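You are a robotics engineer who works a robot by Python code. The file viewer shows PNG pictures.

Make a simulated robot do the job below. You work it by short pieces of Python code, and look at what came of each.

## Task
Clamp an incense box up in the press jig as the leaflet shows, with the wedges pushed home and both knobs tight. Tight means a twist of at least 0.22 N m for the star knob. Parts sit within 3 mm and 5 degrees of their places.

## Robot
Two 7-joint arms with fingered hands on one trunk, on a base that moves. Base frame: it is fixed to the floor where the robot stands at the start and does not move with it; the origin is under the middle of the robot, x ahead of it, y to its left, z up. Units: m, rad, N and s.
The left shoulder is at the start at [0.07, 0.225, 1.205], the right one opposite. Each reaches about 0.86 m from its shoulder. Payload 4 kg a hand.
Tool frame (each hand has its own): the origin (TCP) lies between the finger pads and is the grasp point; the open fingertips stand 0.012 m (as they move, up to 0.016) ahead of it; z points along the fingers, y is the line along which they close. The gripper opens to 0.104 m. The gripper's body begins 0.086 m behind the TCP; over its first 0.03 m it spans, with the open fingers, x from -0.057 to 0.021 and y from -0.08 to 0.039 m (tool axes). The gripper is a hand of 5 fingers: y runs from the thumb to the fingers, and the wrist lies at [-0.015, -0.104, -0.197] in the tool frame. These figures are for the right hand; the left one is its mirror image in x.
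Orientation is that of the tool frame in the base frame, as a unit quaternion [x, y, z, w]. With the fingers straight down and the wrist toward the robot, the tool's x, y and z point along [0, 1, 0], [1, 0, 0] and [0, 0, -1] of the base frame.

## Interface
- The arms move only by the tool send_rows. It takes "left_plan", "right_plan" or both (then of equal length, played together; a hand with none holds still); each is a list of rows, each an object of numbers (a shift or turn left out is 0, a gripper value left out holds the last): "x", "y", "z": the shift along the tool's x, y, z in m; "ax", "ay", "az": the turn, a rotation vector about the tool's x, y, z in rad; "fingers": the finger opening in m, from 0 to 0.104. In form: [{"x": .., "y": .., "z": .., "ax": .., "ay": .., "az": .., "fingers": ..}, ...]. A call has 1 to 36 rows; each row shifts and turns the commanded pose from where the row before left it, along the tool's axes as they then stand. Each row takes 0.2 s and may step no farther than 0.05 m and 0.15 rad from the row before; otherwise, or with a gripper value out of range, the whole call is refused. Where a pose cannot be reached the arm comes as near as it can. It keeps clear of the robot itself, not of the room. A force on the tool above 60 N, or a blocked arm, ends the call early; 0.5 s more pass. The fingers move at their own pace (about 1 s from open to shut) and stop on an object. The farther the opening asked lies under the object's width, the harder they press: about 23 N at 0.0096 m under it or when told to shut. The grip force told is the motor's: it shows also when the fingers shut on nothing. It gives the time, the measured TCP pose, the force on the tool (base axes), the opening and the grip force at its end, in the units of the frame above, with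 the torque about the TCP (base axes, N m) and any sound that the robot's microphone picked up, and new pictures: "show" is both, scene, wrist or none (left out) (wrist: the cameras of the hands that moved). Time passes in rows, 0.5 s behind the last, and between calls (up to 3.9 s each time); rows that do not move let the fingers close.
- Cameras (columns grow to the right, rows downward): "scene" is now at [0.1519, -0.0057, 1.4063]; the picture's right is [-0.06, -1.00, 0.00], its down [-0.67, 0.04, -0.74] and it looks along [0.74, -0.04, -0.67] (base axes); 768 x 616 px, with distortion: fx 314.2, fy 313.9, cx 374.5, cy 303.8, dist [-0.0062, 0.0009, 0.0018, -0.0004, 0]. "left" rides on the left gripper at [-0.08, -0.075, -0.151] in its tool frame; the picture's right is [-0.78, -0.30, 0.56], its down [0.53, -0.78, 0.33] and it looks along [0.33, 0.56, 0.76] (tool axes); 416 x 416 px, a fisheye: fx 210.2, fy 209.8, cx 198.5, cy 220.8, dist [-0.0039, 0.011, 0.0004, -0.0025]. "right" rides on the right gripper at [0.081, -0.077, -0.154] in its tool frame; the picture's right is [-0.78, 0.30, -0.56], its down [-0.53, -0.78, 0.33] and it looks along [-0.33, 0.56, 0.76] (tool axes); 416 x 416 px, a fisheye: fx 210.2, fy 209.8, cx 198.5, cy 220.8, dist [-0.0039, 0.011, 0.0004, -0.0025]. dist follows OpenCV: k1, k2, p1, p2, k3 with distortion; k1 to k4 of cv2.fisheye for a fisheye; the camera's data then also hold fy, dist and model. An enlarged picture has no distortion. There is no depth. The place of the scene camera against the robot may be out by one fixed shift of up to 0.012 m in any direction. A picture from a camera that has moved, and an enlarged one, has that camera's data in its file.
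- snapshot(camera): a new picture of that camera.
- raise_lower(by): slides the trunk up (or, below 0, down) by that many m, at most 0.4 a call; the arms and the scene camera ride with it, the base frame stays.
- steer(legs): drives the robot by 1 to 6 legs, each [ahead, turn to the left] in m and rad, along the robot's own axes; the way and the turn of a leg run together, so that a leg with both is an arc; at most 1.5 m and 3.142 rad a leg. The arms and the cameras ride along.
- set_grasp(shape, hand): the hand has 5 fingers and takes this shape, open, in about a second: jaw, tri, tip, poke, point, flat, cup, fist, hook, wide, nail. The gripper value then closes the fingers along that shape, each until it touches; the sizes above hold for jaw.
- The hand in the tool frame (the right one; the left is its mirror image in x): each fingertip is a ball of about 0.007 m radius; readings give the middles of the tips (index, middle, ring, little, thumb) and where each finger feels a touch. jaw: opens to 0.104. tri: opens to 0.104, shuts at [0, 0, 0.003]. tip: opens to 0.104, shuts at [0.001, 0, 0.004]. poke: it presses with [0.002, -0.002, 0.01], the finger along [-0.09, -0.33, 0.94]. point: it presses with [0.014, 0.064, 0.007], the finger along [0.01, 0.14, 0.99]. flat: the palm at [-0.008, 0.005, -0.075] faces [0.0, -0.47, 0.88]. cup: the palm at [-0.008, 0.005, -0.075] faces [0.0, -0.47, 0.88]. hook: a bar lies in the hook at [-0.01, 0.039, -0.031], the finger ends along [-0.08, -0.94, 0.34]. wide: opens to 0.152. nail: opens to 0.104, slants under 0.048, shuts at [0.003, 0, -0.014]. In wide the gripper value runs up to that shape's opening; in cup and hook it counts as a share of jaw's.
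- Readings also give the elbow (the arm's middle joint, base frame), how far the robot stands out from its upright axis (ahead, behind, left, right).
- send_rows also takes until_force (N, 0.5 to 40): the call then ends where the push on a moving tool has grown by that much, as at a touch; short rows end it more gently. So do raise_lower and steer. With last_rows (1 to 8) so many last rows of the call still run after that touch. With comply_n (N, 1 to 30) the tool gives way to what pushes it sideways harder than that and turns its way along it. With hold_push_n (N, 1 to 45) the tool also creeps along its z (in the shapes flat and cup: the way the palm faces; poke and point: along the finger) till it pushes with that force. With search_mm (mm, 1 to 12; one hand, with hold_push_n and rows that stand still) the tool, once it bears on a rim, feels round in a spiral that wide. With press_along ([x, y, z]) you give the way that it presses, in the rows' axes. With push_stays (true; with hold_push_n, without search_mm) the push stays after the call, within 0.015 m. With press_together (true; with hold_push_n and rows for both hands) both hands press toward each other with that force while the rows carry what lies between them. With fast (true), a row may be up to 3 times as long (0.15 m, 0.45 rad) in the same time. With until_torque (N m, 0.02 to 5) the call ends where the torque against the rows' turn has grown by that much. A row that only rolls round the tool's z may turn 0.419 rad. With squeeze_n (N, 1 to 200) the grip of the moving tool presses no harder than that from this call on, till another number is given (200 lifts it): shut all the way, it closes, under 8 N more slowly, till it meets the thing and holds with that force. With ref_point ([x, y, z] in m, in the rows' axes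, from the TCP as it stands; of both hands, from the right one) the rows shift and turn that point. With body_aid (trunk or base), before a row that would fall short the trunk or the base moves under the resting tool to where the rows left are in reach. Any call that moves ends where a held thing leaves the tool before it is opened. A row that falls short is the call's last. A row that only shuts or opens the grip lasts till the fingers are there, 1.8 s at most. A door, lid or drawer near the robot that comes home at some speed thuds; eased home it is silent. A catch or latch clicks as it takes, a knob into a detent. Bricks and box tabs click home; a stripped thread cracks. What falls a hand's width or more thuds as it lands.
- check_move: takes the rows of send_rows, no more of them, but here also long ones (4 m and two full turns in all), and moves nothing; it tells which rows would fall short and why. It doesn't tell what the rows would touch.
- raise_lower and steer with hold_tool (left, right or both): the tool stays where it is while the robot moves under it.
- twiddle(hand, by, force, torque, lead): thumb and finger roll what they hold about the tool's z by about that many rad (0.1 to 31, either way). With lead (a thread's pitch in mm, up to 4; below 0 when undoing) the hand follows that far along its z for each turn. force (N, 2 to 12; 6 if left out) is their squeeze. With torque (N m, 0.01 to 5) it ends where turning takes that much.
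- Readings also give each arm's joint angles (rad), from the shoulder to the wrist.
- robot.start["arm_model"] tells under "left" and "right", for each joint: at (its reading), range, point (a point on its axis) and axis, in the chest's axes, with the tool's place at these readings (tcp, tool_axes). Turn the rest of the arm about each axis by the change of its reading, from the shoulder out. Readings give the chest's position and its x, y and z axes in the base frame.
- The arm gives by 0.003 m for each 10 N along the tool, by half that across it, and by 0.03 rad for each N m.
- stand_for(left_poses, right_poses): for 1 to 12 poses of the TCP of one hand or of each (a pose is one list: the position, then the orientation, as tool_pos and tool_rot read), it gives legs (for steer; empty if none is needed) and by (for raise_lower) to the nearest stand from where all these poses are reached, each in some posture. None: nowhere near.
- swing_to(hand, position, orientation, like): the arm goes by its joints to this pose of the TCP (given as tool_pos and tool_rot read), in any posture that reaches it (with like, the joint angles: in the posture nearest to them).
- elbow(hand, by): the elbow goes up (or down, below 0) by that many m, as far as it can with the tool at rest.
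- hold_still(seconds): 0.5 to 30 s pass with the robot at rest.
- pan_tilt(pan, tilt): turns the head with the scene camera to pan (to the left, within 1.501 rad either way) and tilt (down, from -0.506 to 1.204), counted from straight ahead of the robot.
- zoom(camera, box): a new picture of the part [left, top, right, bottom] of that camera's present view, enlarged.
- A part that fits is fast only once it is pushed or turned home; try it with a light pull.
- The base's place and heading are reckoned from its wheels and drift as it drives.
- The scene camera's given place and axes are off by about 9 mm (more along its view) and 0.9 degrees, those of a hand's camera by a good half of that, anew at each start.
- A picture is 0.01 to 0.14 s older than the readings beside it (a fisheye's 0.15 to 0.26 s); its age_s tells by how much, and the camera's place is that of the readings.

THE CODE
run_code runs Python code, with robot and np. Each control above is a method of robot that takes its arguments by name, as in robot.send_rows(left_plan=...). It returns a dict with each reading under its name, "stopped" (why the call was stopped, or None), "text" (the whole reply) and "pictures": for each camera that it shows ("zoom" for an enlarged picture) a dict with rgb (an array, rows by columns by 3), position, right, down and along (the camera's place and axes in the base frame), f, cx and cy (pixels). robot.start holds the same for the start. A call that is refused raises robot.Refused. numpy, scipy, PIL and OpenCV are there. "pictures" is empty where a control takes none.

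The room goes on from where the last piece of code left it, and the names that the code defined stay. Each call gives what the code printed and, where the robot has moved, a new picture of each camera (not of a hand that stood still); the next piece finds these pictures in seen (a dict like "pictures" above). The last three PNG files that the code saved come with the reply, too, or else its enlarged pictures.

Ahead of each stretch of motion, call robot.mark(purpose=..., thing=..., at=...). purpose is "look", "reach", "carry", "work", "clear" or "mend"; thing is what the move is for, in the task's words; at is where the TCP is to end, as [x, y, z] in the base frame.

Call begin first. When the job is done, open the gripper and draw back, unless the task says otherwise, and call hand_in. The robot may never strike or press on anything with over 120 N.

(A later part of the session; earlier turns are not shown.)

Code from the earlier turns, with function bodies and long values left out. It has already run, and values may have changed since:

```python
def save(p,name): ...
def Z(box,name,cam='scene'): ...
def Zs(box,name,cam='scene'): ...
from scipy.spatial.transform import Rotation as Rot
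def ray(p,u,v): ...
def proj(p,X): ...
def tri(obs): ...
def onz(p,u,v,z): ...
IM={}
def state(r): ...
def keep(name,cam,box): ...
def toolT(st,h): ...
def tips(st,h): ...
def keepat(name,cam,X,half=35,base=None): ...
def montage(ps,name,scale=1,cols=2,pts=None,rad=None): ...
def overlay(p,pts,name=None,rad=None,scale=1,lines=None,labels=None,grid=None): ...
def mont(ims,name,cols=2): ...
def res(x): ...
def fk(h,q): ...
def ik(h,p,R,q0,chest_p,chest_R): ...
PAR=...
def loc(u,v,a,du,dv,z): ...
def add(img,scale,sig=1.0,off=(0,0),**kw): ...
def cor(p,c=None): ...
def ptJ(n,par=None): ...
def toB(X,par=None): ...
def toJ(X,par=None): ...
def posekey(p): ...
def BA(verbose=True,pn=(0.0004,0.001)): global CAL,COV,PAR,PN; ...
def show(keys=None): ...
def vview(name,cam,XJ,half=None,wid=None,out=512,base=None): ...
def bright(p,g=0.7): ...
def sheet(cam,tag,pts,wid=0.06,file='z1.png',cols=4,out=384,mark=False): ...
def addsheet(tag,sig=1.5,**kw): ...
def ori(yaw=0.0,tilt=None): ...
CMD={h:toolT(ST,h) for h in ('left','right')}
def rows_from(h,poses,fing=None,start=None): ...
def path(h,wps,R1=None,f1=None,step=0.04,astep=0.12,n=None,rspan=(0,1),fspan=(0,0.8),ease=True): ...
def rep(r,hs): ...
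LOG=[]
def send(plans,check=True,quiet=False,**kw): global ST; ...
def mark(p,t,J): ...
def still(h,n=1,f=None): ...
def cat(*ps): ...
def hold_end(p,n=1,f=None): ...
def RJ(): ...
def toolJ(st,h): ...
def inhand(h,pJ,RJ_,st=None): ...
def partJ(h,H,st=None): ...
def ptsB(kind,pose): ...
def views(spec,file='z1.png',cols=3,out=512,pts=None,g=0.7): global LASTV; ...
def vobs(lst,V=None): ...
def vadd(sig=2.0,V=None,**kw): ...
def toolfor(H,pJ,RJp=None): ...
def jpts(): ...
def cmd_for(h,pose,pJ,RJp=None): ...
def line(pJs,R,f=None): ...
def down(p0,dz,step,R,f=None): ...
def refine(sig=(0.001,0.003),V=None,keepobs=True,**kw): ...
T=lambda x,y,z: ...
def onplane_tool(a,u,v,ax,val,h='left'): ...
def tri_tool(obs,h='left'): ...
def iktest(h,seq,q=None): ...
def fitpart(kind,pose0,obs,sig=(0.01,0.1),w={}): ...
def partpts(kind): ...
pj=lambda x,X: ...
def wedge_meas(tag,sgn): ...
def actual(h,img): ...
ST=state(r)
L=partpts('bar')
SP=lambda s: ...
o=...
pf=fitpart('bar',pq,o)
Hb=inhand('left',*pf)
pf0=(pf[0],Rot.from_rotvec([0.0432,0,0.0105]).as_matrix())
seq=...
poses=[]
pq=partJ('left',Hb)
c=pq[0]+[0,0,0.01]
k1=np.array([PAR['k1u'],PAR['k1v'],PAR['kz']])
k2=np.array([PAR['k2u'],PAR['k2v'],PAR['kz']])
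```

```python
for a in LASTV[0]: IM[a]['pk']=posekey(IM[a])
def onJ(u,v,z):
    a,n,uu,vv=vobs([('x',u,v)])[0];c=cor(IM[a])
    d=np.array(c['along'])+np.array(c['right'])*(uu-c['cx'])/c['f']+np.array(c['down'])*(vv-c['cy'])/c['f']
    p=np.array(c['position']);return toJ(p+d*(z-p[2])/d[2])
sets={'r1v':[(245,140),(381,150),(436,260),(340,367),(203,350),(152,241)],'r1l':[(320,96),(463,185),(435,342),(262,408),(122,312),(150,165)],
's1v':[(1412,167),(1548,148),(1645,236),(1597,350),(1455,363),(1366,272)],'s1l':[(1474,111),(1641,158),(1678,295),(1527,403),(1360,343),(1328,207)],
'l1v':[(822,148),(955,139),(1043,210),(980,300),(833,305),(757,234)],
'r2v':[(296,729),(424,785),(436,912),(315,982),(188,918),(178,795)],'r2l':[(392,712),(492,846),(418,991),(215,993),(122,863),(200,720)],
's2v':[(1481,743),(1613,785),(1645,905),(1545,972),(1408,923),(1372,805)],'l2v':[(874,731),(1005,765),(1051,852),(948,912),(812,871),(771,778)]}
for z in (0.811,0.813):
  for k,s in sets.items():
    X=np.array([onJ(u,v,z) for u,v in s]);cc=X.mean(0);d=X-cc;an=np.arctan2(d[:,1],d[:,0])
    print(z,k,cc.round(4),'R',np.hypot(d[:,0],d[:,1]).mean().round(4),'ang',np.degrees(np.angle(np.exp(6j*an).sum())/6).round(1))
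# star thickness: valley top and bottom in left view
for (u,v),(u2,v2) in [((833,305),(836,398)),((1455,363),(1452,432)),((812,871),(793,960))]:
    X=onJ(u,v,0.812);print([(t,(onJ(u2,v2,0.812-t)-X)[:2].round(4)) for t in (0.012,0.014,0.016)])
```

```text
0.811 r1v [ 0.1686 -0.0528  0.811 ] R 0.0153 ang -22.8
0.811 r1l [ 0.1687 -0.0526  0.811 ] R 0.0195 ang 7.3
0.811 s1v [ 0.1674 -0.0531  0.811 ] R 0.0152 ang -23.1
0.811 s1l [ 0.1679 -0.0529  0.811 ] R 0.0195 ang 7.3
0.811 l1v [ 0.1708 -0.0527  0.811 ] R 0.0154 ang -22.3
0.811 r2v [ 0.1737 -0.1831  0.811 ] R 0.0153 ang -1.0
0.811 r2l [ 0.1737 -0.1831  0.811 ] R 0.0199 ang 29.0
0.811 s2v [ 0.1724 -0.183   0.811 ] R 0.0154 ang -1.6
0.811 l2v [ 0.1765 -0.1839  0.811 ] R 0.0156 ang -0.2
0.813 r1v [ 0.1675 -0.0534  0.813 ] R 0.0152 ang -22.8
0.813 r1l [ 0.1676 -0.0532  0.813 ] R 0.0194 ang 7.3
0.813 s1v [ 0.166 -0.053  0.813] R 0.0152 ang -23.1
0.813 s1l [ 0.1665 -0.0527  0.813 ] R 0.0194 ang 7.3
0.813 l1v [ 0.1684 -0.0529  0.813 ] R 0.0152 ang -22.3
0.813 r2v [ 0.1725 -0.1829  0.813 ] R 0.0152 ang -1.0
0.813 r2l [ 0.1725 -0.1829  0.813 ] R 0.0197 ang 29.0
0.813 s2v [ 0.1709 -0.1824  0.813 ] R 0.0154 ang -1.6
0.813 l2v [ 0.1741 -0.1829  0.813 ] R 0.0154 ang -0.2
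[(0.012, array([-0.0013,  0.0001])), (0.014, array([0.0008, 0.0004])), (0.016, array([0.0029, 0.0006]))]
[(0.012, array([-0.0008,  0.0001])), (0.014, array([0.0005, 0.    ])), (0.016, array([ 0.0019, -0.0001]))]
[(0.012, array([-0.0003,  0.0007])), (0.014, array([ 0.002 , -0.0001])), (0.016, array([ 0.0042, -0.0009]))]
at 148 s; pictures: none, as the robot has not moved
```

```python
print('riser front top',onJ(1022,66,0.8003),onJ(1121,66,0.8003))
p0=toJ(CMD['left'][0]);R=CMD['left'][1]
mark('clear','bar',p0+[0,0,0.03])
r=send({'left':cat(still('left',1,0.05),line([p0+[0,0,0.008],p0+[0.002,0,0.03]],R))},quiet=True)
K1=np.array([0.167,-0.053,0.8125]);K2=np.array([0.172,-0.183,0.8125])
G=K1+[0,0,-0.0015]
mark('reach','star knob',G)
# model offset seen in the last free moves: measured - commanded
pl=path('left',[(0.07,-0.022,0.905),K1+[-0.012,0.003,0.065],K1+[0,0,0.025]],R1=ori(-0.40,tilt=[0,-0.02,0]),f1=0.048,step=0.03,rspan=(0,0.8))
r=send({'left':pl})
tp=tips(ST,'left');print(toJ(tp))
views([('kb_l','left',K1,0.12),('kb_r','right',K1,0.12),('kb_s','scene',K1,0.12),('kb_s2','scene',(0,0.1,0.85),0.17),('kb_s3','scene',(0,-0.1,0.85),0.17),('kb_r2','right',(0,-0.12,0.85),0.12)],'z1.png',pts=np.r_[toB(K1)[None],tp[[0,1,4]]],g=0.6)
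```

```text
riser front top [ 0.2125 -0.0646  0.8003] [ 0.2127 -0.0764  0.8003]
t 153.4 stopped: None
left J [ 0.1674 -0.0547  0.8371] cmd [ 0.167  -0.053   0.8375] rotJ [ 0.0058 -0.0274 -0.3976] err [ 0.0002 -0.0078  0.0024]
  F [-0.3179 -0.1701  0.8   ] T [ 0.0132 -0.0716  0.03  ] open 0.0484 grip 0.0 q [1.058, 0.304, -1.419, 1.518, 0.559, -1.093, 0.927] elbow [-0.06  0.28  1.05]
  tips [[-0.0088, 0.0309, 0.0041], [0.0094, 0.0313, 0.0042], [0.0251, -0.0074, -0.0559], [0.0361, -0.0074, -0.0617], [-0.001, -0.0321, 0.0032]]
  > left joints allow a turn about the tool's z of: [1.92, -1.745]
[[ 0.1926 -0.0747  0.8337]
 [ 0.2    -0.0581  0.8338]
 [ 0.1688 -0.0287  0.8931]
 [ 0.1728 -0.0185  0.899 ]
 [ 0.1375 -0.0432  0.8331]]
at 154 s; pictures: scene, left, z1.png
```

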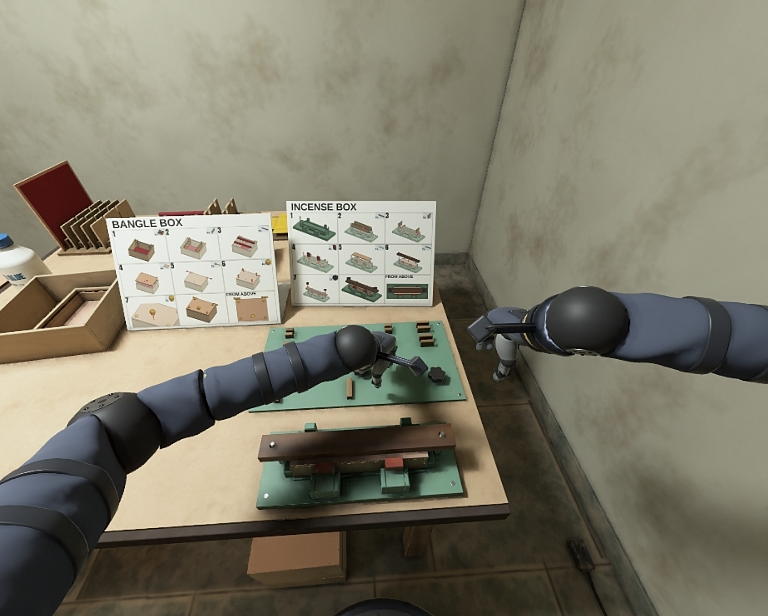

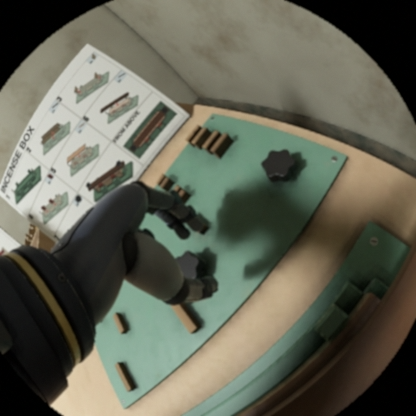

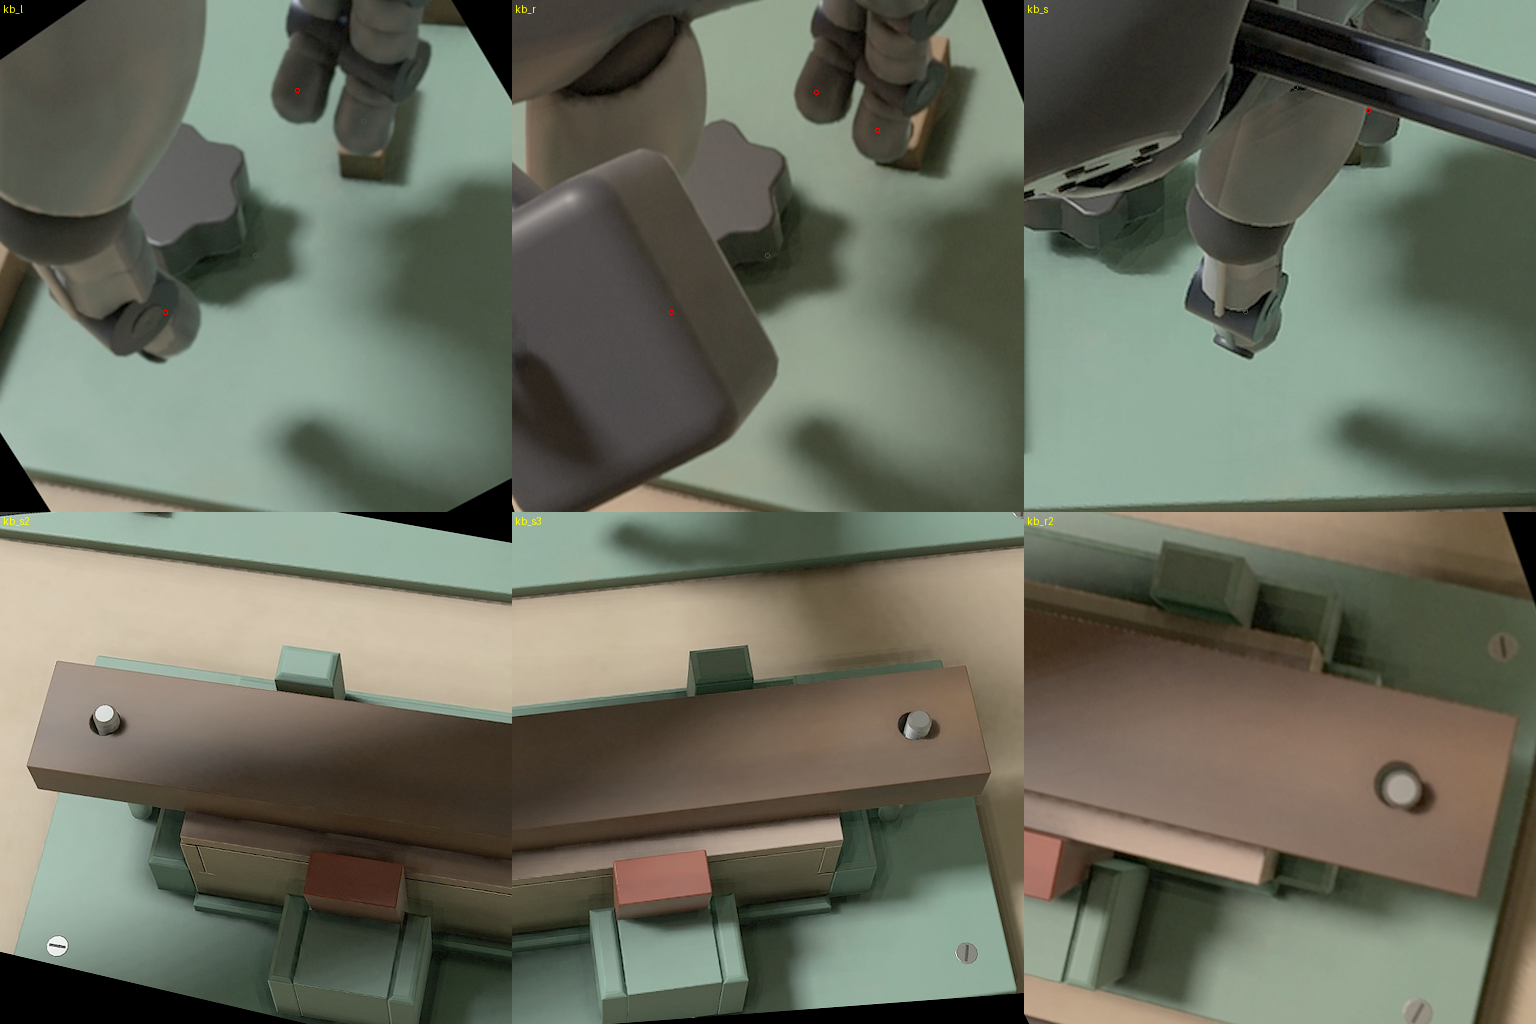

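```python
for l in LOG[-2:]:
    print(l[0]);print(l[3][:1500]);print('----')
views([('kc_l','left',K1+[0,0.03,0],0.2),('kc_r','right',K1+[0,0.03,0],0.2),('kc_s','scene',K1+[0,0.03,0],0.2)],'z1.png',out=640,pts=toB(np.array([K1,K2])),g=0.6)
```

```text
{'left_plan': [{'x': 0.0, 'y': 0.0, 'z': 0.0, 'ax': 0.0, 'ay': 0.0, 'az': 0.0, 'fingers': 0.05}, {'x': -0.00041551123481963696, 'y': 0.00018614442281101633, 'z': -0.007987033283240727, 'ax': 0.0, 'ay': 0.0, 'az': 0.0}, {'x': -0.0011181608946535316, 'y': 0.0025112335331507565, 'z': -0.02191901964859852, 'ax': 0.0, 'ay': 0.0, 'az': 0.0}]}
time: 150.8
left_tool_pos: [0.7536, 0.0797, 0.8928]
left_tool_rot: [0.676, 0.736, -0.009, 0.027]
left_contact_force: [0.0, -0.8, 0.2]
left_wrist_torque: [-0.02, 0.01, -0.03]
left_opening: 0.0499
left_gripper_force: 0.0
left_shape: tri
left_fingertips: [[-0.0095, 0.0322, 0.0038], [0.0083, 0.0323, 0.0038], [0.0251, -0.0074, -0.0559], [0.0361, -0.0074, -0.0617], [0.0005, -0.0327, 0.0029]]
left_joint angles: [0.948, 0.478, -1.424, 2.241, 0.354, -1.745, 1.539]
left_elbow: [0.6253, 0.3999, 1.0324]
right_tool_pos: [0.8487, -0.1497, 0.9798]
right_tool_rot: [0.671, 0.741, 0.002, 0.0]
right_contact_force: [0.3, 0.3, -0.3]
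right_wrist_torque: [0.02, 0.0, -0.01]
right_opening: 0.0473
right_gripper_force: 0.1
right_shape: tri
right_fingertips: [[0.0089, 0.0307, 0.0035], [-0.0086, 0.0325, 0.0039], [-0.0254, -0.0067, -0.0564], [-0.0358, -0.0085, -0.0619], [-0.0006, -0.0329, 0.0036]]
right_joint angles: [1.621, 1.063, -1.737, 2.246, -2.257, 1.244, -1.82]
right_elbow: [0.6377, -0.4659, 1.2131]
left joints allow a turn about the tool's z of: [4.538, -0.349]
trunk travel left (down, up): [-0.702, 0.238]
robot x, y, heading: [0.34, 0.0144, 0.093]
stands out: [0.554, 0.27, 0.424, 0.57]
chest position: [0.3436, 0.0137, 1.2073]
chest axes: [[0.9955, 0.0943, -0.0002], [-0.0943, 0.9955, 0.0], [0.0002, 0.0, 1.0]]
head pan, tilt: [-0.058, 0.737]
----
{'left_plan': [{'x': -0.003579677089497955, 'y': 0.009184467472613228, 'z': -0.0027402784874104836, 'ax': 0.0007853765821266088, 'ay': 0.002987733724877859, 'az': 0.022819693995132877, 'fingers': 0.049772727272727274}, {'x': -0.005099374524408911, 'y': 0.01439504342895815, 'z': -0.0031748272515639796, 'ax': 0.0012264440706488992, 'ay': 0.004665644984769274, 'az': 0.035635234142799226, 'fingers': 0.049545454545454545}, {'x': -0.005583672687191951, 'y': 0.018508827122925984, 'z': -0.002324992930955556, 'ax': 0.0015694965617218072, 'ay': 0.005970687075795913, 'az': 0.0456028764798732, 'fingers': 0.049318181818181824}, {'x': -0.005090557435341697, 'y': 0.02147094671013202, 'z': -0.0006560381104638705, 'ax': 0.0018145340553452935, 'ay': 0.006902859997957812, 'az': 0.052722621006354525, 'fingers': 0.049090909090909095}, {'x': -0.004117486517022097, 'y': 0.024827214269638312, 'z': 0.0021800285479294744, 'ax': 0.001961556551519405, 'ay': 0.007462163751254942, 'az': 0.05699446772224331, 'fingers': 0.048863636363636366}, {'x': -0.00269290873979239, 'y': 0.02774882621493536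, 'z': 0.006510851813655868, 'ax': 0.00201056405024411, 'ay': 0.007648598335687335, 'az': 0.058418416627539715, 'fingers': 0.04863636363636364}, {'x': -0.0006817122433465028, 'y': 0.024201711784332825, 'z': 0.00941495324669044, 'ax': 0.0019615565515193937, 'ay': 0.007462163751254938, 'az': 0.05699446772224369, 'fingers': 0.04840909090909091}, {'x': 0.000734118559021071, 'y': 0.015311513983587712, 'z': 0.01042299775083792, 'ax': 0.0018145340553453147, 'ay': 0.006902859997957799, 'az': 0.052722621006354546, 'fingers': 0.04818181818181818}, {'x': 0.0009123551756102961, 'y': 0.007411730796935215, 'z': 0.013854282862938256, 'ax': 0.00023624127590367663, 'ay': 0.000898710304443276, 'az': 0.006864163953735984, 'fingers': 0.048}, {'x': 0.000520802281438766, 'y': 0.003939252816528755, 'z': 0.016290466792396315, 'ax': 0.0, 'ay': 0.0, 'az': 0.0, 'fingers': 0.048}, {'x': 0.00027291183626577183, 'y': 0.001243488924922915, 'z': 0.011326311769323225, 'ax': 0.0, 'ay': 0.0, 'az': 0.0, 'fingers': 0.048}]}
time: 153.4
left_tool_pos: [0.9234, 0.0387, 0.8371]
left_tool_rot: [0.805, 0.593, 0.012, 0.007]
left_contact_force: [-0.3, -0.2, 0.8]
left_wrist_torque: [0.02, -0.07, 0.03]
left_opening: 0.0484
left_gripper_force: 0.0
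left_shape: tri
left_fingertips: [[-0.0088, 0.0309, 0.0041], [0.0094, 0.0313, 0.0042], [0.0251, -0.0074, -0.0559], [0.0361, -0.0074, -0.0617], [-0.001, -0.0321, 0.0032]]
left_joint angles: [1.058, 0.304, -1.419, 1.518, 0.559, -1.093, 0.927]
left_elbow: [0.6631, 0.3497, 1.0538]
right_tool_pos: [0.8487, -0.1497, 0.9798]
right_tool_rot: [0.671, 0.741, 0.002, 0.0]
right_contact_force: [-0.2, -0.2, -0.3]
right_wrist_torque: [-0.03, 0.02, -0.01]
right_opening: 0.0473
right_gripper_force: 0.1
right_shape: tri
right_fingertips: [[0.0089, 0.0307, 0.0035], [-0.0086, 0.0325, 0.0039], [-0.0254, -0.0067, -0.0564], [-0.0358, -0.0085, -0.0619], [-0.0006, -0.0329, 0.0036]]
right_joint angles: [1.62, 1.063, -1.738, 2.244, -2.26, 1.244, -1.82]
right_elbow: [0.6363, -0.4652, 1.2133]
left joints allow a turn about the tool's z of: [1.92, -1.745]
trunk travel left (down, up): [-0.702, 0.238]
robot x, y, heading: [0.34, 0.0144, 0.093]
stands out: [0.646, 0.27, 0.372, 0.57]
chest position: [0.3428, 0.0128, 1.208]
chest axes: [[0.9955, 0.0943, -0.0002], [-0.0943, 0.9955, 0.0001], [0.0002, 0.0, 1.0]]
head pan, tilt: [-0.058, 0.737]
----
at 154 s; pictures: z1.png
```

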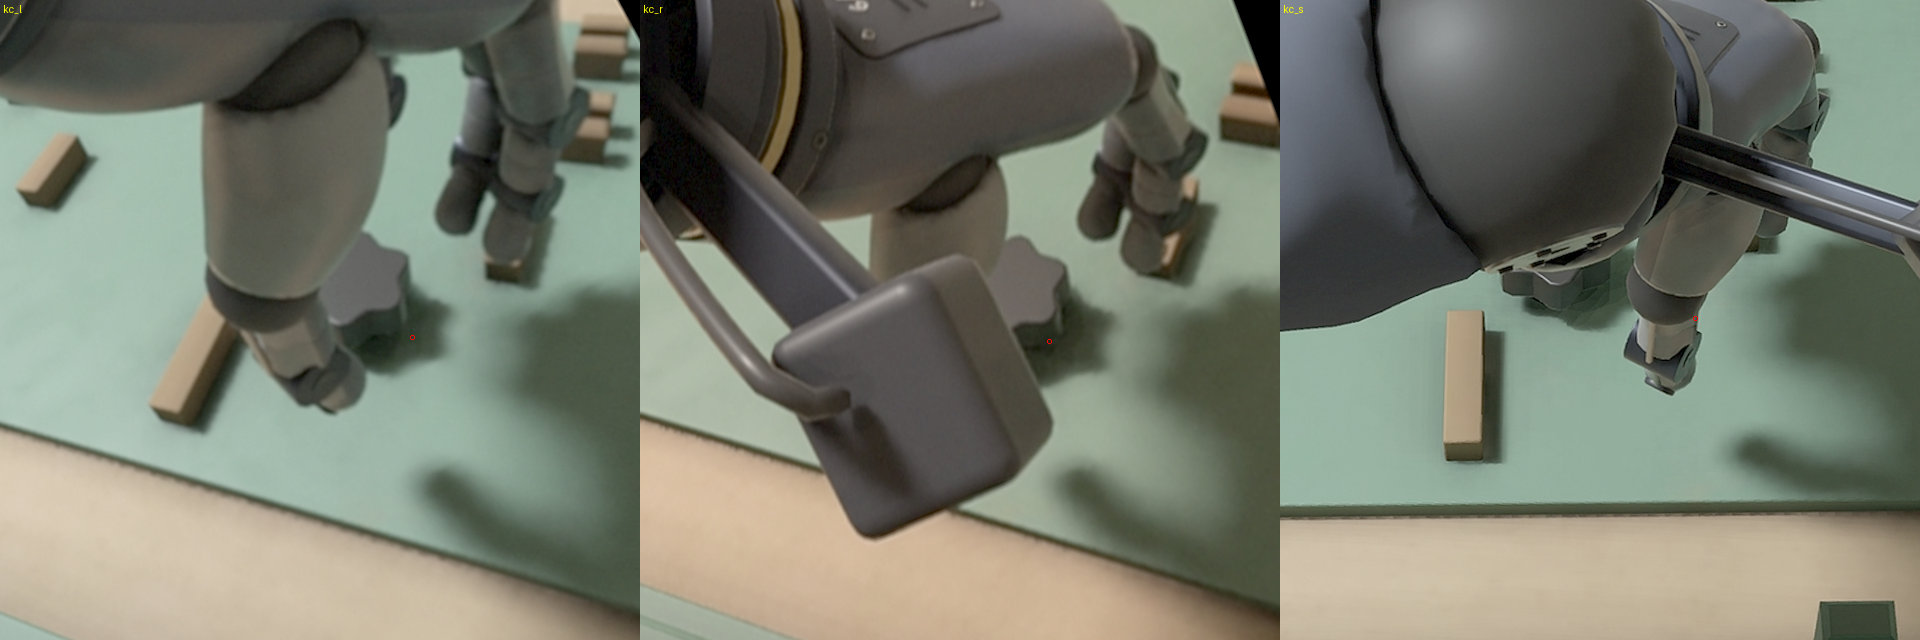

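```python
Kg=np.array([0.183,-0.018,0.808])
views([('kd_l','left',Kg,0.07),('kd_r','right',Kg,0.07),('kd_s','scene',Kg,0.07),('kd_l2','left',K2,0.07),('kd_l3','left',ptJ('tsFR'),0.07),('kd_l4','left',ptJ('scBR'),0.07)],'z1.png',out=600,pts=toB(np.array([K1,K2,ptJ('tsFR'),ptJ('scBR')])),g=0.5)
```

```text
at 154 s; pictures: z1.png
```

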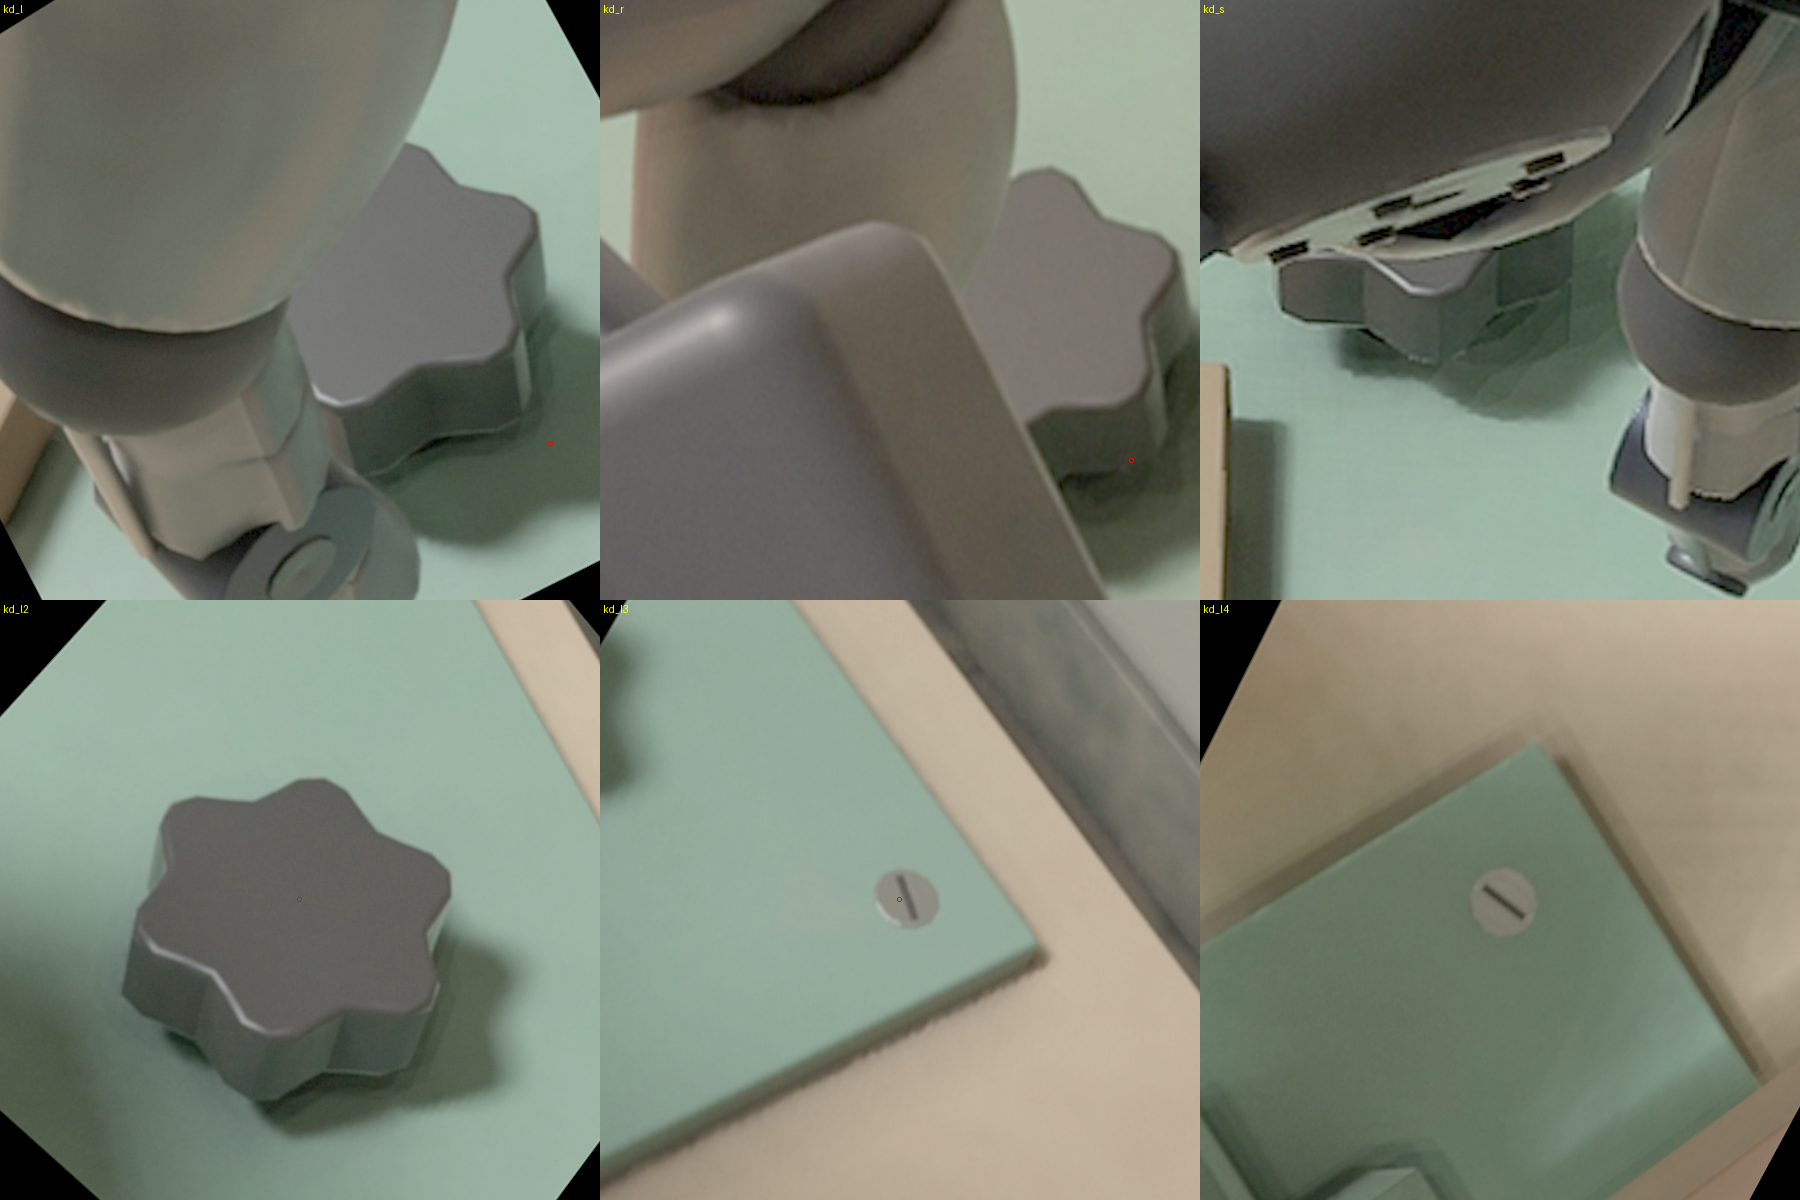

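```python
for a in LASTV[0]: IM[a]['pk']=posekey(IM[a])
refine(keepobs=False,tsFR=(907,899),scBR=(1504,902))
KN={}
for i in range(6):
    a=i*np.pi/3
    KN['v%d'%i]=np.array([0.0153*np.cos(a),0.0153*np.sin(a),0]);KN['w%d'%i]=KN['v%d'%i]+[0,0,-0.0128]
    KN['l%d'%i]=np.array([0.0197*np.cos(a+np.pi/6),0.0197*np.sin(a+np.pi/6),0]);KN['m%d'%i]=KN['l%d'%i]+[0,0,-0.0128]
KN['c']=np.zeros(3);KN['hub']=np.array([0,0,-0.0245])
for u,v in [(458,185),(506,277),(415,368),(1102,217),(1144,318),(1045,409),(1497,252),(1366,258)]: print(onJ(u,v,0.8125).round(4))
o=vobs([('v0',458,185),('v5',506,277),('v4',415,368),('v0',1102,217),('v5',1144,318),('v4',1045,409),('v4',1497,252),('v3',1366,258),('w3',1364,326),('l3',1440,294),('l3',340,408)])
pk=fitpart(KN,(np.array([0.186,-0.013,0.8125]),Rot.from_rotvec([0,0,-0.4]).as_matrix()),o,sig=(0.02,0.3))
X=np.array([onJ(u,v,0.8125) for u,v in [(256,801),(378,831),(428,932),(333,1010),(215,972),(167,873)]]);print('k2',X.mean(0))
print('riser',onJ(1228,366,0.8006))
```

```text
cam left [ 0.0004  0.0001 -0.0004  0.001  -0.      0.0012] res [-0.4  0.3  0.3 -0.3]
[ 0.2    -0.0325  0.8125]
[ 0.1878 -0.0418  0.8125]
[ 0.1735 -0.0356  0.8125]
[ 0.1972 -0.0388  0.8125]
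[ 0.1851 -0.0481  0.8125]
[ 0.1707 -0.0414  0.8125]
[ 0.1866 -0.0177  0.8125]
[ 0.1858 -0.0025  0.8125]
part [ 0.2148 -0.0149  0.779 ] rot [ 0.4634 -0.0463 -0.5651] shift [ 0.0288 -0.0019 -0.0335  0.4394 -0.1358 -0.1723] sd [0.0005 0.0003 0.0008 0.0337 0.0212 0.0112]
 res [  9.8   3.4  -4.2   8.4  -2.   -6.   -0.6 -14.6  -7.9 -11.4  -6.6 -18.5   5.9  21.5  10.1  12.3   0.5   5.6   5.   18.7   0.1 -16. ]
k2 [ 0.172  -0.182   0.8125]
riser [0.179  0.0139 0.8006]
at 154 s; pictures: none, as the robot has not moved
```

```python
r=robot.hold_still(seconds=1.0);ST=state(r);print(r['text'][:400])
Kg=np.array([0.195,-0.012,0.808])
views([('ke_l','left',Kg,0.12),('ke_r','right',Kg,0.12),('ke_s','scene',Kg,0.12)],'z1.png',out=640,pts=toB(np.array([K1,K2])),g=0.5)
```

```text
time: 154.6
left_tool_pos: [0.9234, 0.0389, 0.8375]
left_tool_rot: [0.805, 0.593, 0.012, 0.007]
left_contact_force: [-0.4, 0.0, 0.0]
left_mean force: [0.3, 0.28, 0.13]
left_wrist_torque: [0.0, 0.0, 0.02]
left_opening: 0.0484
left_gripper_force: 0.1
left_shape: tri
left_fingertips: [[-0.0088, 0.0309, 0.0041], [0.0094, 0.0313, 0.0042], [0.0251, -0.0074, -0.0559], [0.0361, -0.0074, -0.0617], [-0.001,
at 155 s; pictures: scene, z1.png
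```

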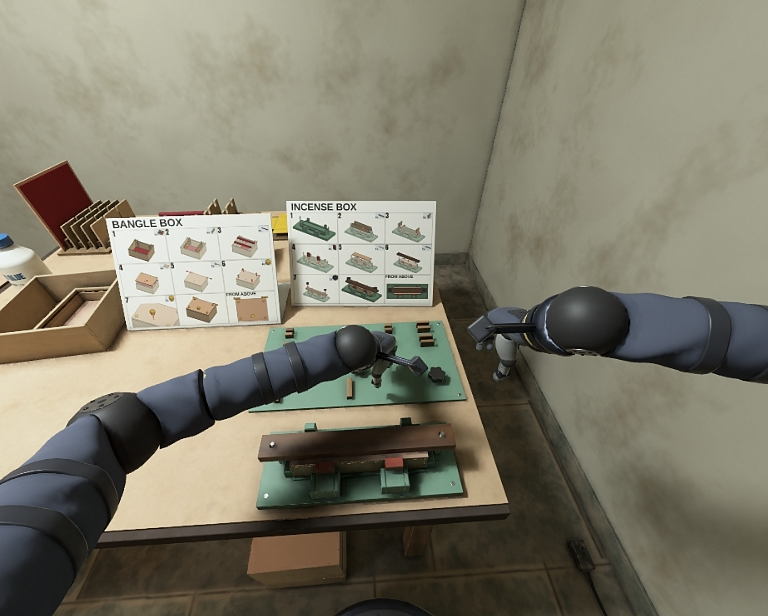

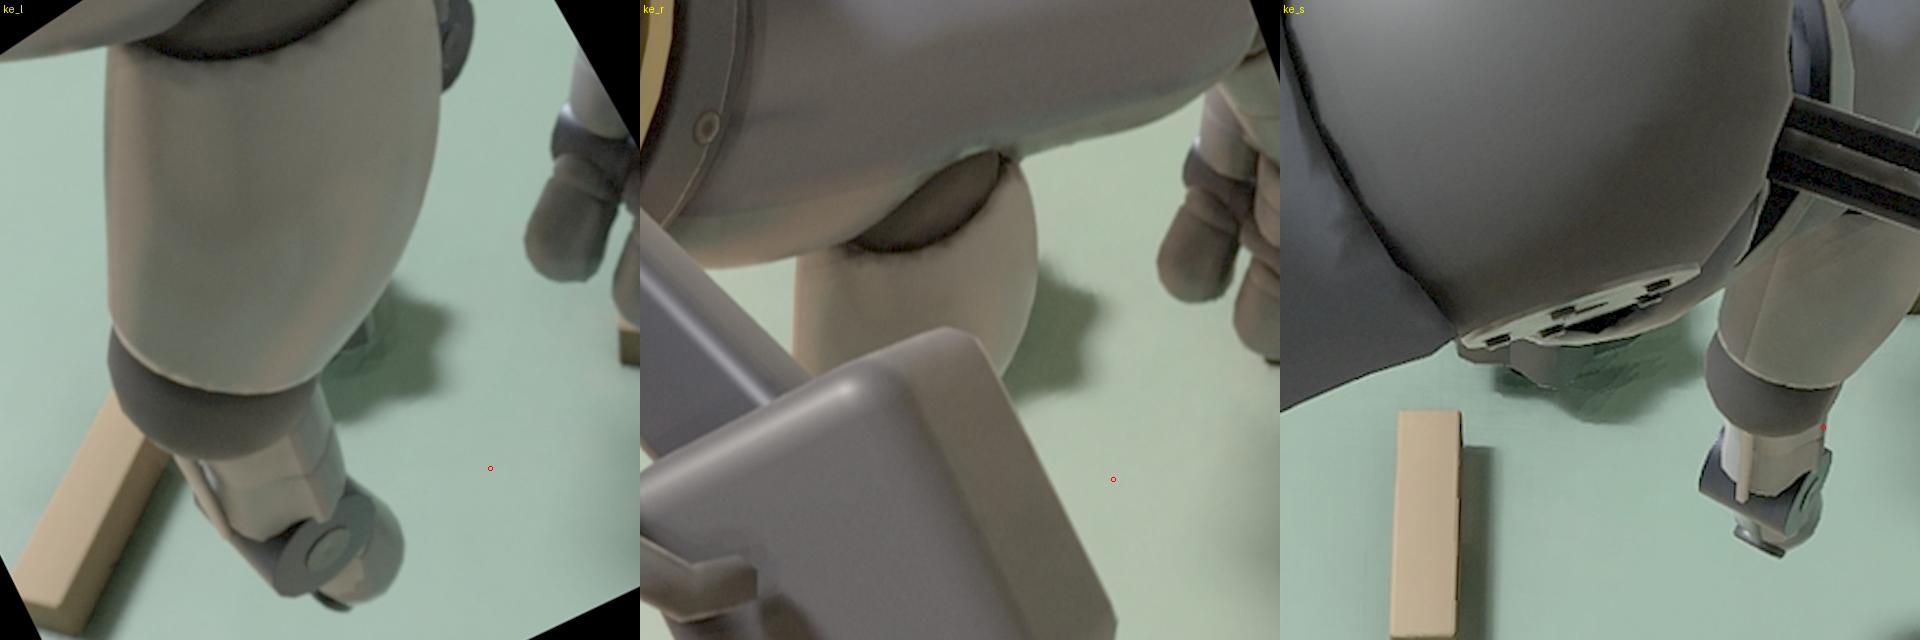

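```python
for a in LASTV[0]: IM[a]['pk']=posekey(IM[a])
a=onJ(1511,362,0.7997);b=onJ(1555,388,0.7997);print(a,b)
ca=a+0.0153*np.array([np.cos(-0.4),np.sin(-0.4),0]);cb=b+0.0197*np.array([np.cos(0.125),np.sin(0.125),0]);print(ca,cb)
K1=np.r_[(ca+cb)[:2]/2,0.8125]
mark('reach','star knob',K1+[0,0,-0.002])
r=send({'left':path('left',[K1+[0,0.0012,0.021]],step=0.025)})
tp=tips(ST,'left');print(toJ(tp))
views([('kf_l','left',K1,0.1),('kf_r','right',K1,0.1),('kf_s','scene',K1,0.1)],'z1.png',out=640,pts=np.r_[toB(K1)[None],tp[[0,1,4]]],g=0.5)
```

```text
[0.1912 0.0047 0.7997] [ 0.1852 -0.0036  0.7997]
[ 0.2053 -0.0013  0.7997] [ 0.2047 -0.0012  0.7997]
t 155.8 stopped: None
left J [ 0.2047 -0.0013  0.8324] cmd [ 0.205  -0.      0.8335] rotJ [ 0.0045 -0.0259 -0.3976] err [-0.0008 -0.0061  0.0024]
  F [ 0.1701 -0.3179  0.1   ] T [ 0.008  -0.0209  0.    ] open 0.0484 grip 0.1 q [1.087, 0.394, -1.41, 1.44, 0.663, -0.969, 0.798] elbow [-0.07  0.31  1.06]
  tips [[-0.0088, 0.0309, 0.0041], [0.0094, 0.0313, 0.0042], [0.0251, -0.0074, -0.0559], [0.0361, -0.0074, -0.0617], [-0.001, -0.0321, 0.0032]]
  > left joints allow a turn about the tool's z of: [1.571, -1.92]
[[ 0.2299 -0.0214  0.829 ]
 [ 0.2373 -0.0048  0.8291]
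 [ 0.2062  0.0247  0.8883]
 [ 0.2103  0.0349  0.8942]
 [ 0.1748  0.0102  0.8284]]
at 156 s; pictures: scene, left, z1.png
```

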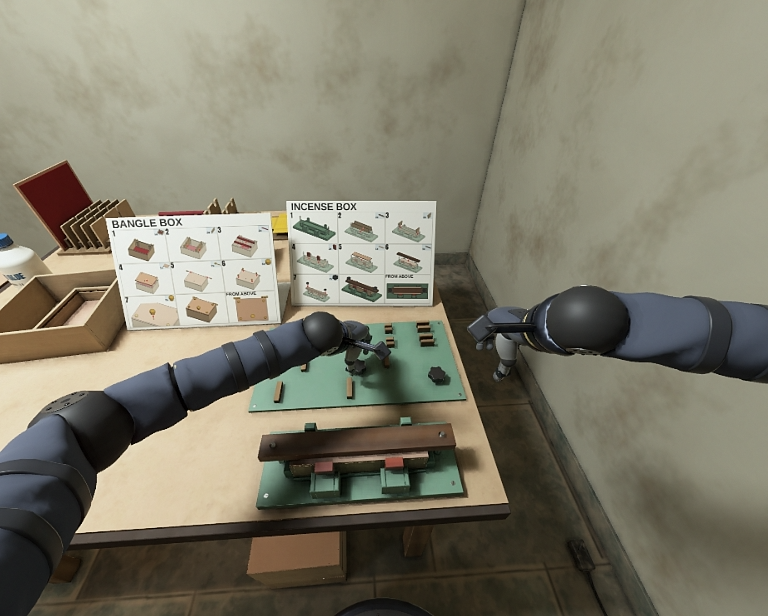

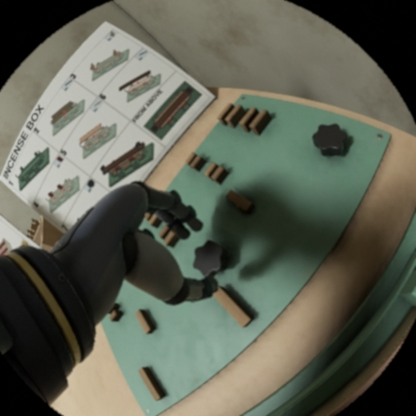

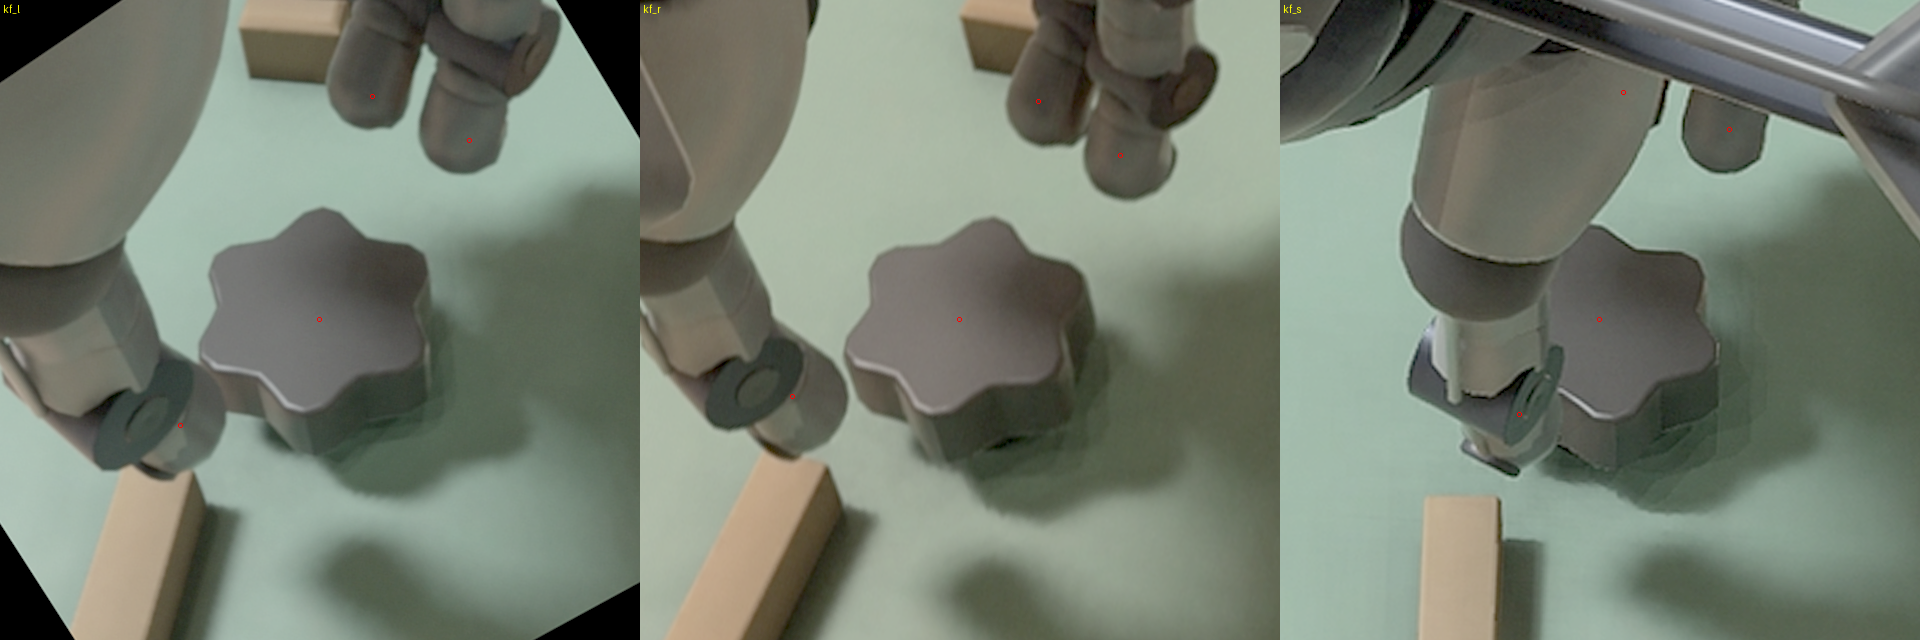

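```python
for a in LASTV[0]: IM[a]['pk']=posekey(IM[a])
o=vobs([('v0',364,237),('v5',416,308),('v4',357,376),('v3',261,374),('v2',218,308),('v1',282,237),('v0',1027,252),('v5',1061,329),('v4',992,388),('v3',898,374),('v2',870,299),('v1',938,244),('v0',1633,250),('v5',1701,315),('v4',1660,387)])
pk=fitpart(KN,(K1,Rot.from_rotvec([0,0,-0.4]).as_matrix()),o,sig=(0.02,0.3))
pm,Rm=toolJ(ST,'left');off=pm-toJ(CMD['left'][0]);print('off',off)
yaw=Rot.from_matrix(pk[1]).as_rotvec()[2]
G=np.r_[pk[0][:2],0.8112]-off+0.0004*np.array([np.cos(yaw),np.sin(yaw),0]);R=ori(yaw,tilt=[-0.002,-0.01,0])
print(G,yaw)
assert np.linalg.norm(G[:2]-toJ(CMD['left'][0])[:2])<0.004 and abs(yaw+0.4)<0.08
mark('reach','star knob',G)
pl=line([G+[0,0,0.016],G+[0,0,0.009],G+[0,0,0.004],G],R,0.044)
r=send({'left':pl},until_force=4)
if not r['stopped']:
    r=send({'left':still('left',1,0.0)},squeeze_n=9)
tp=tips(ST,'left');print(toJ(tp))
K1=pk[0].copy()
views([('kg_l','left',K1,0.1),('kg_r','right',K1,0.1),('kg_s','scene',K1,0.1)],'z1.png',out=640,pts=np.r_[toB(K1)[None],tp[[0,1,4]]],g=0.5)
```

```text
part [ 0.2081 -0.0001  0.8108] rot [ 0.0668  0.0101 -0.385 ] shift [ 0.0031  0.0011 -0.0017  0.0671 -0.0033  0.0148] sd [0.0005 0.0002 0.0007 0.02   0.0167 0.0092]
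 res [ 3.5  3.2 -0.7  2.1  2.4  3.2  0.7  2.2  2.3 -1.5 -2.6  1.6  0.7 -0.8 -1.3 -2.2 -0.8 -1.2 -1.1 -1.   0.1 -0.6 -0.2 -2.  -0.8 -2.8 -3.7 -3.4 -2.5
 -3.8]
off [-0.0003 -0.0013 -0.0011]
[0.2088 0.001  0.8123] -0.3850367217895008
t 157.2 stopped: None
left J [ 0.2092 -0.0006  0.8119] cmd [0.2088 0.001  0.8123] rotJ [-0.0049 -0.0126 -0.3848] err [-0.0052 -0.0014  0.0002]
  F [-0.0868 -0.8958  0.5   ] T [-0.0299  0.0029  0.01  ] open 0.0444 grip 0.2 q [1.058, 0.374, -1.41, 1.379, 0.658, -0.932, 0.792] elbow [-0.07  0.3   1.06]
  tips [[-0.0094, 0.0288, 0.0049], [0.0087, 0.0294, 0.0039], [0.0251, -0.0073, -0.0553], [0.0361, -0.0074, -0.0617], [0.0, -0.0299, 0.0032]]
  > left_touch: [-, -, -, -, [0.0025, -0.0328, 0.0119]]
  > left joints allow a turn about the tool's z of: [1.396, -1.745]
t 158.7 stopped: None
left J [ 0.2096 -0.0002  0.8115] cmd [0.2088 0.001  0.8123] rotJ [-0.0049 -0.0126 -0.3848] err [-0.0052 -0.0014  0.0002]
  F [ 0.4205 -0.8445  0.3   ] T [-0.0189  0.0119  0.02  ] open 0.032 grip 9.1 q [1.058, 0.374, -1.41, 1.379, 0.658, -0.932, 0.792] elbow [-0.07  0.3   1.05]
  tips [[-0.0079, 0.0221, 0.0044], [0.009, 0.0219, 0.0034], [0.0252, -0.0065, -0.0612], [0.0363, -0.0074, -0.067], [-0.0003, -0.024, 0.0029]]
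  > left_touch: [[-0.009, 0.0168, 0.0038], [0.0075, 0.0162, 0.0039], -, -, [0.0, -0.018, 0.0033]]
  > left joints allow a turn about the tool's z of: [1.396, -1.745]
[[ 0.2271 -0.0158  0.8074]
 [ 0.2333 -0.0001  0.8084]
 [ 0.2123  0.0261  0.8725]
 [ 0.2156  0.0367  0.8783]
 [ 0.1872  0.0085  0.8083]]
at 159 s; pictures: scene, left, z1.png
```

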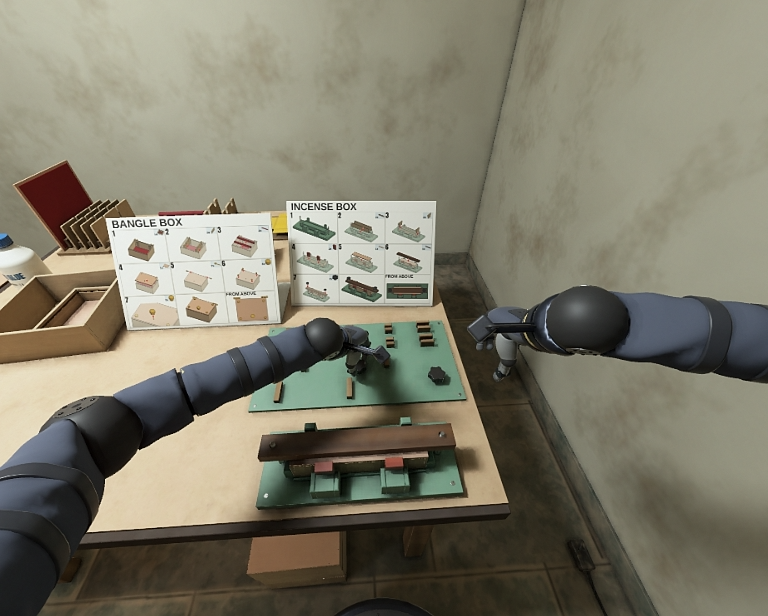

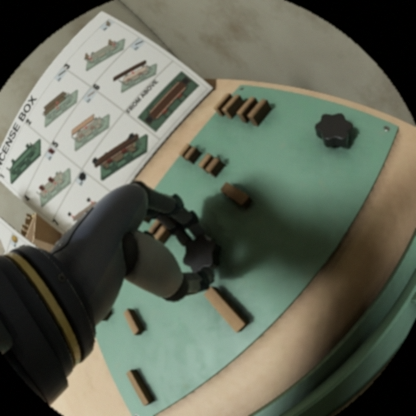

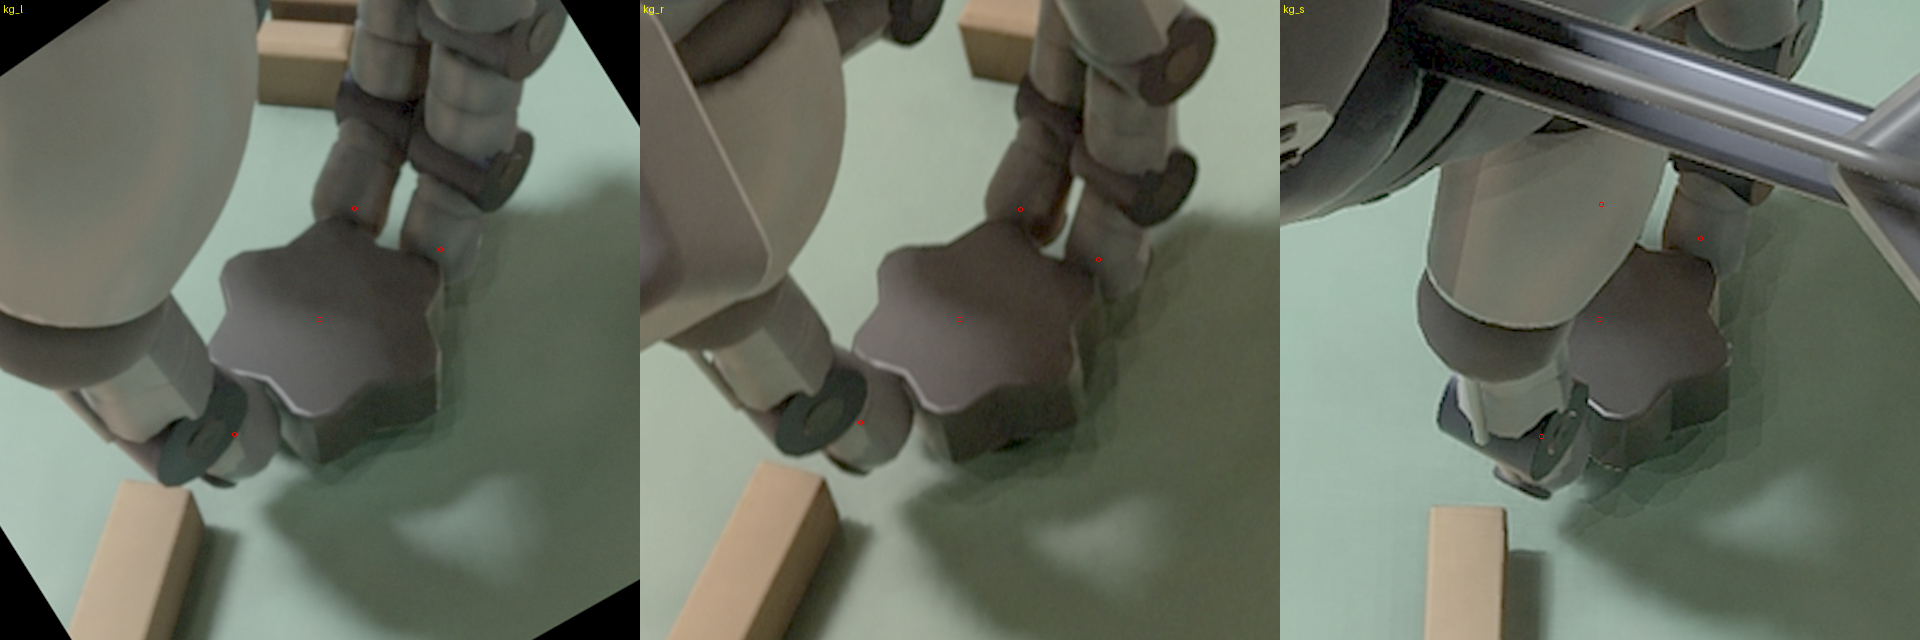

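```python
RL=ptJ('rodL');RR=ptJ('rodR')
mark('carry','star knob',RL+[0,0,0.02])
p0=toJ(CMD['left'][0])
pl=path('left',[p0+[0,0,0.03],(0.16,0.035,0.895),(0.06,0.115,0.922),RL+[0,-0.001,0.043]],R1=ori(0,tilt=[-0.005,-0.008,0]),step=0.035,rspan=(0.15,0.9))
r=send({'left':pl})
tp=tips(ST,'left');pm,Rm=toolJ(ST,'left')
views([('kh_l','left',pm+[0,0,-0.012],0.075),('kh_l2','left',RL,0.05),('kh_l3','left',ptJ('scFL'),0.05),('kh_l4','left',RR,0.08),('kh_l5','left',ptJ('scFR'),0.08),('kh_s','scene',RL,0.15)],'z1.png',out=600,pts=None,g=0.5)
```

```text
t 161.8 stopped: None
left J [-0.0028  0.1465  0.9155] cmd [0.     0.1472 0.9165] rotJ [-0.0077 -0.0124 -0.0018] err [-0.0027 -0.0044 -0.0018]
  F [0.0193 0.1991 0.4   ] T [ 0.0109  0.009  -0.02  ] open 0.03 grip 9.0 q [0.979, 0.993, -1.346, 2.452, 0.51, -1.517, 1.41] elbow [-0.18  0.47  1.1 ]
  tips [[-0.0083, 0.0225, 0.0044], [0.0072, 0.0221, 0.0038], [0.0254, -0.0037, -0.0659], [0.0368, -0.0063, -0.0711], [-0.0003, -0.024, 0.0029]]
  > left_touch: [[-0.0091, 0.0166, 0.0034], [0.0082, 0.017, 0.0038], -, -, [-0.0002, -0.0181, 0.0027]]
  > left joints allow a turn about the tool's z of: [4.363, -1.396]
at 162 s; pictures: scene, left, z1.png
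```

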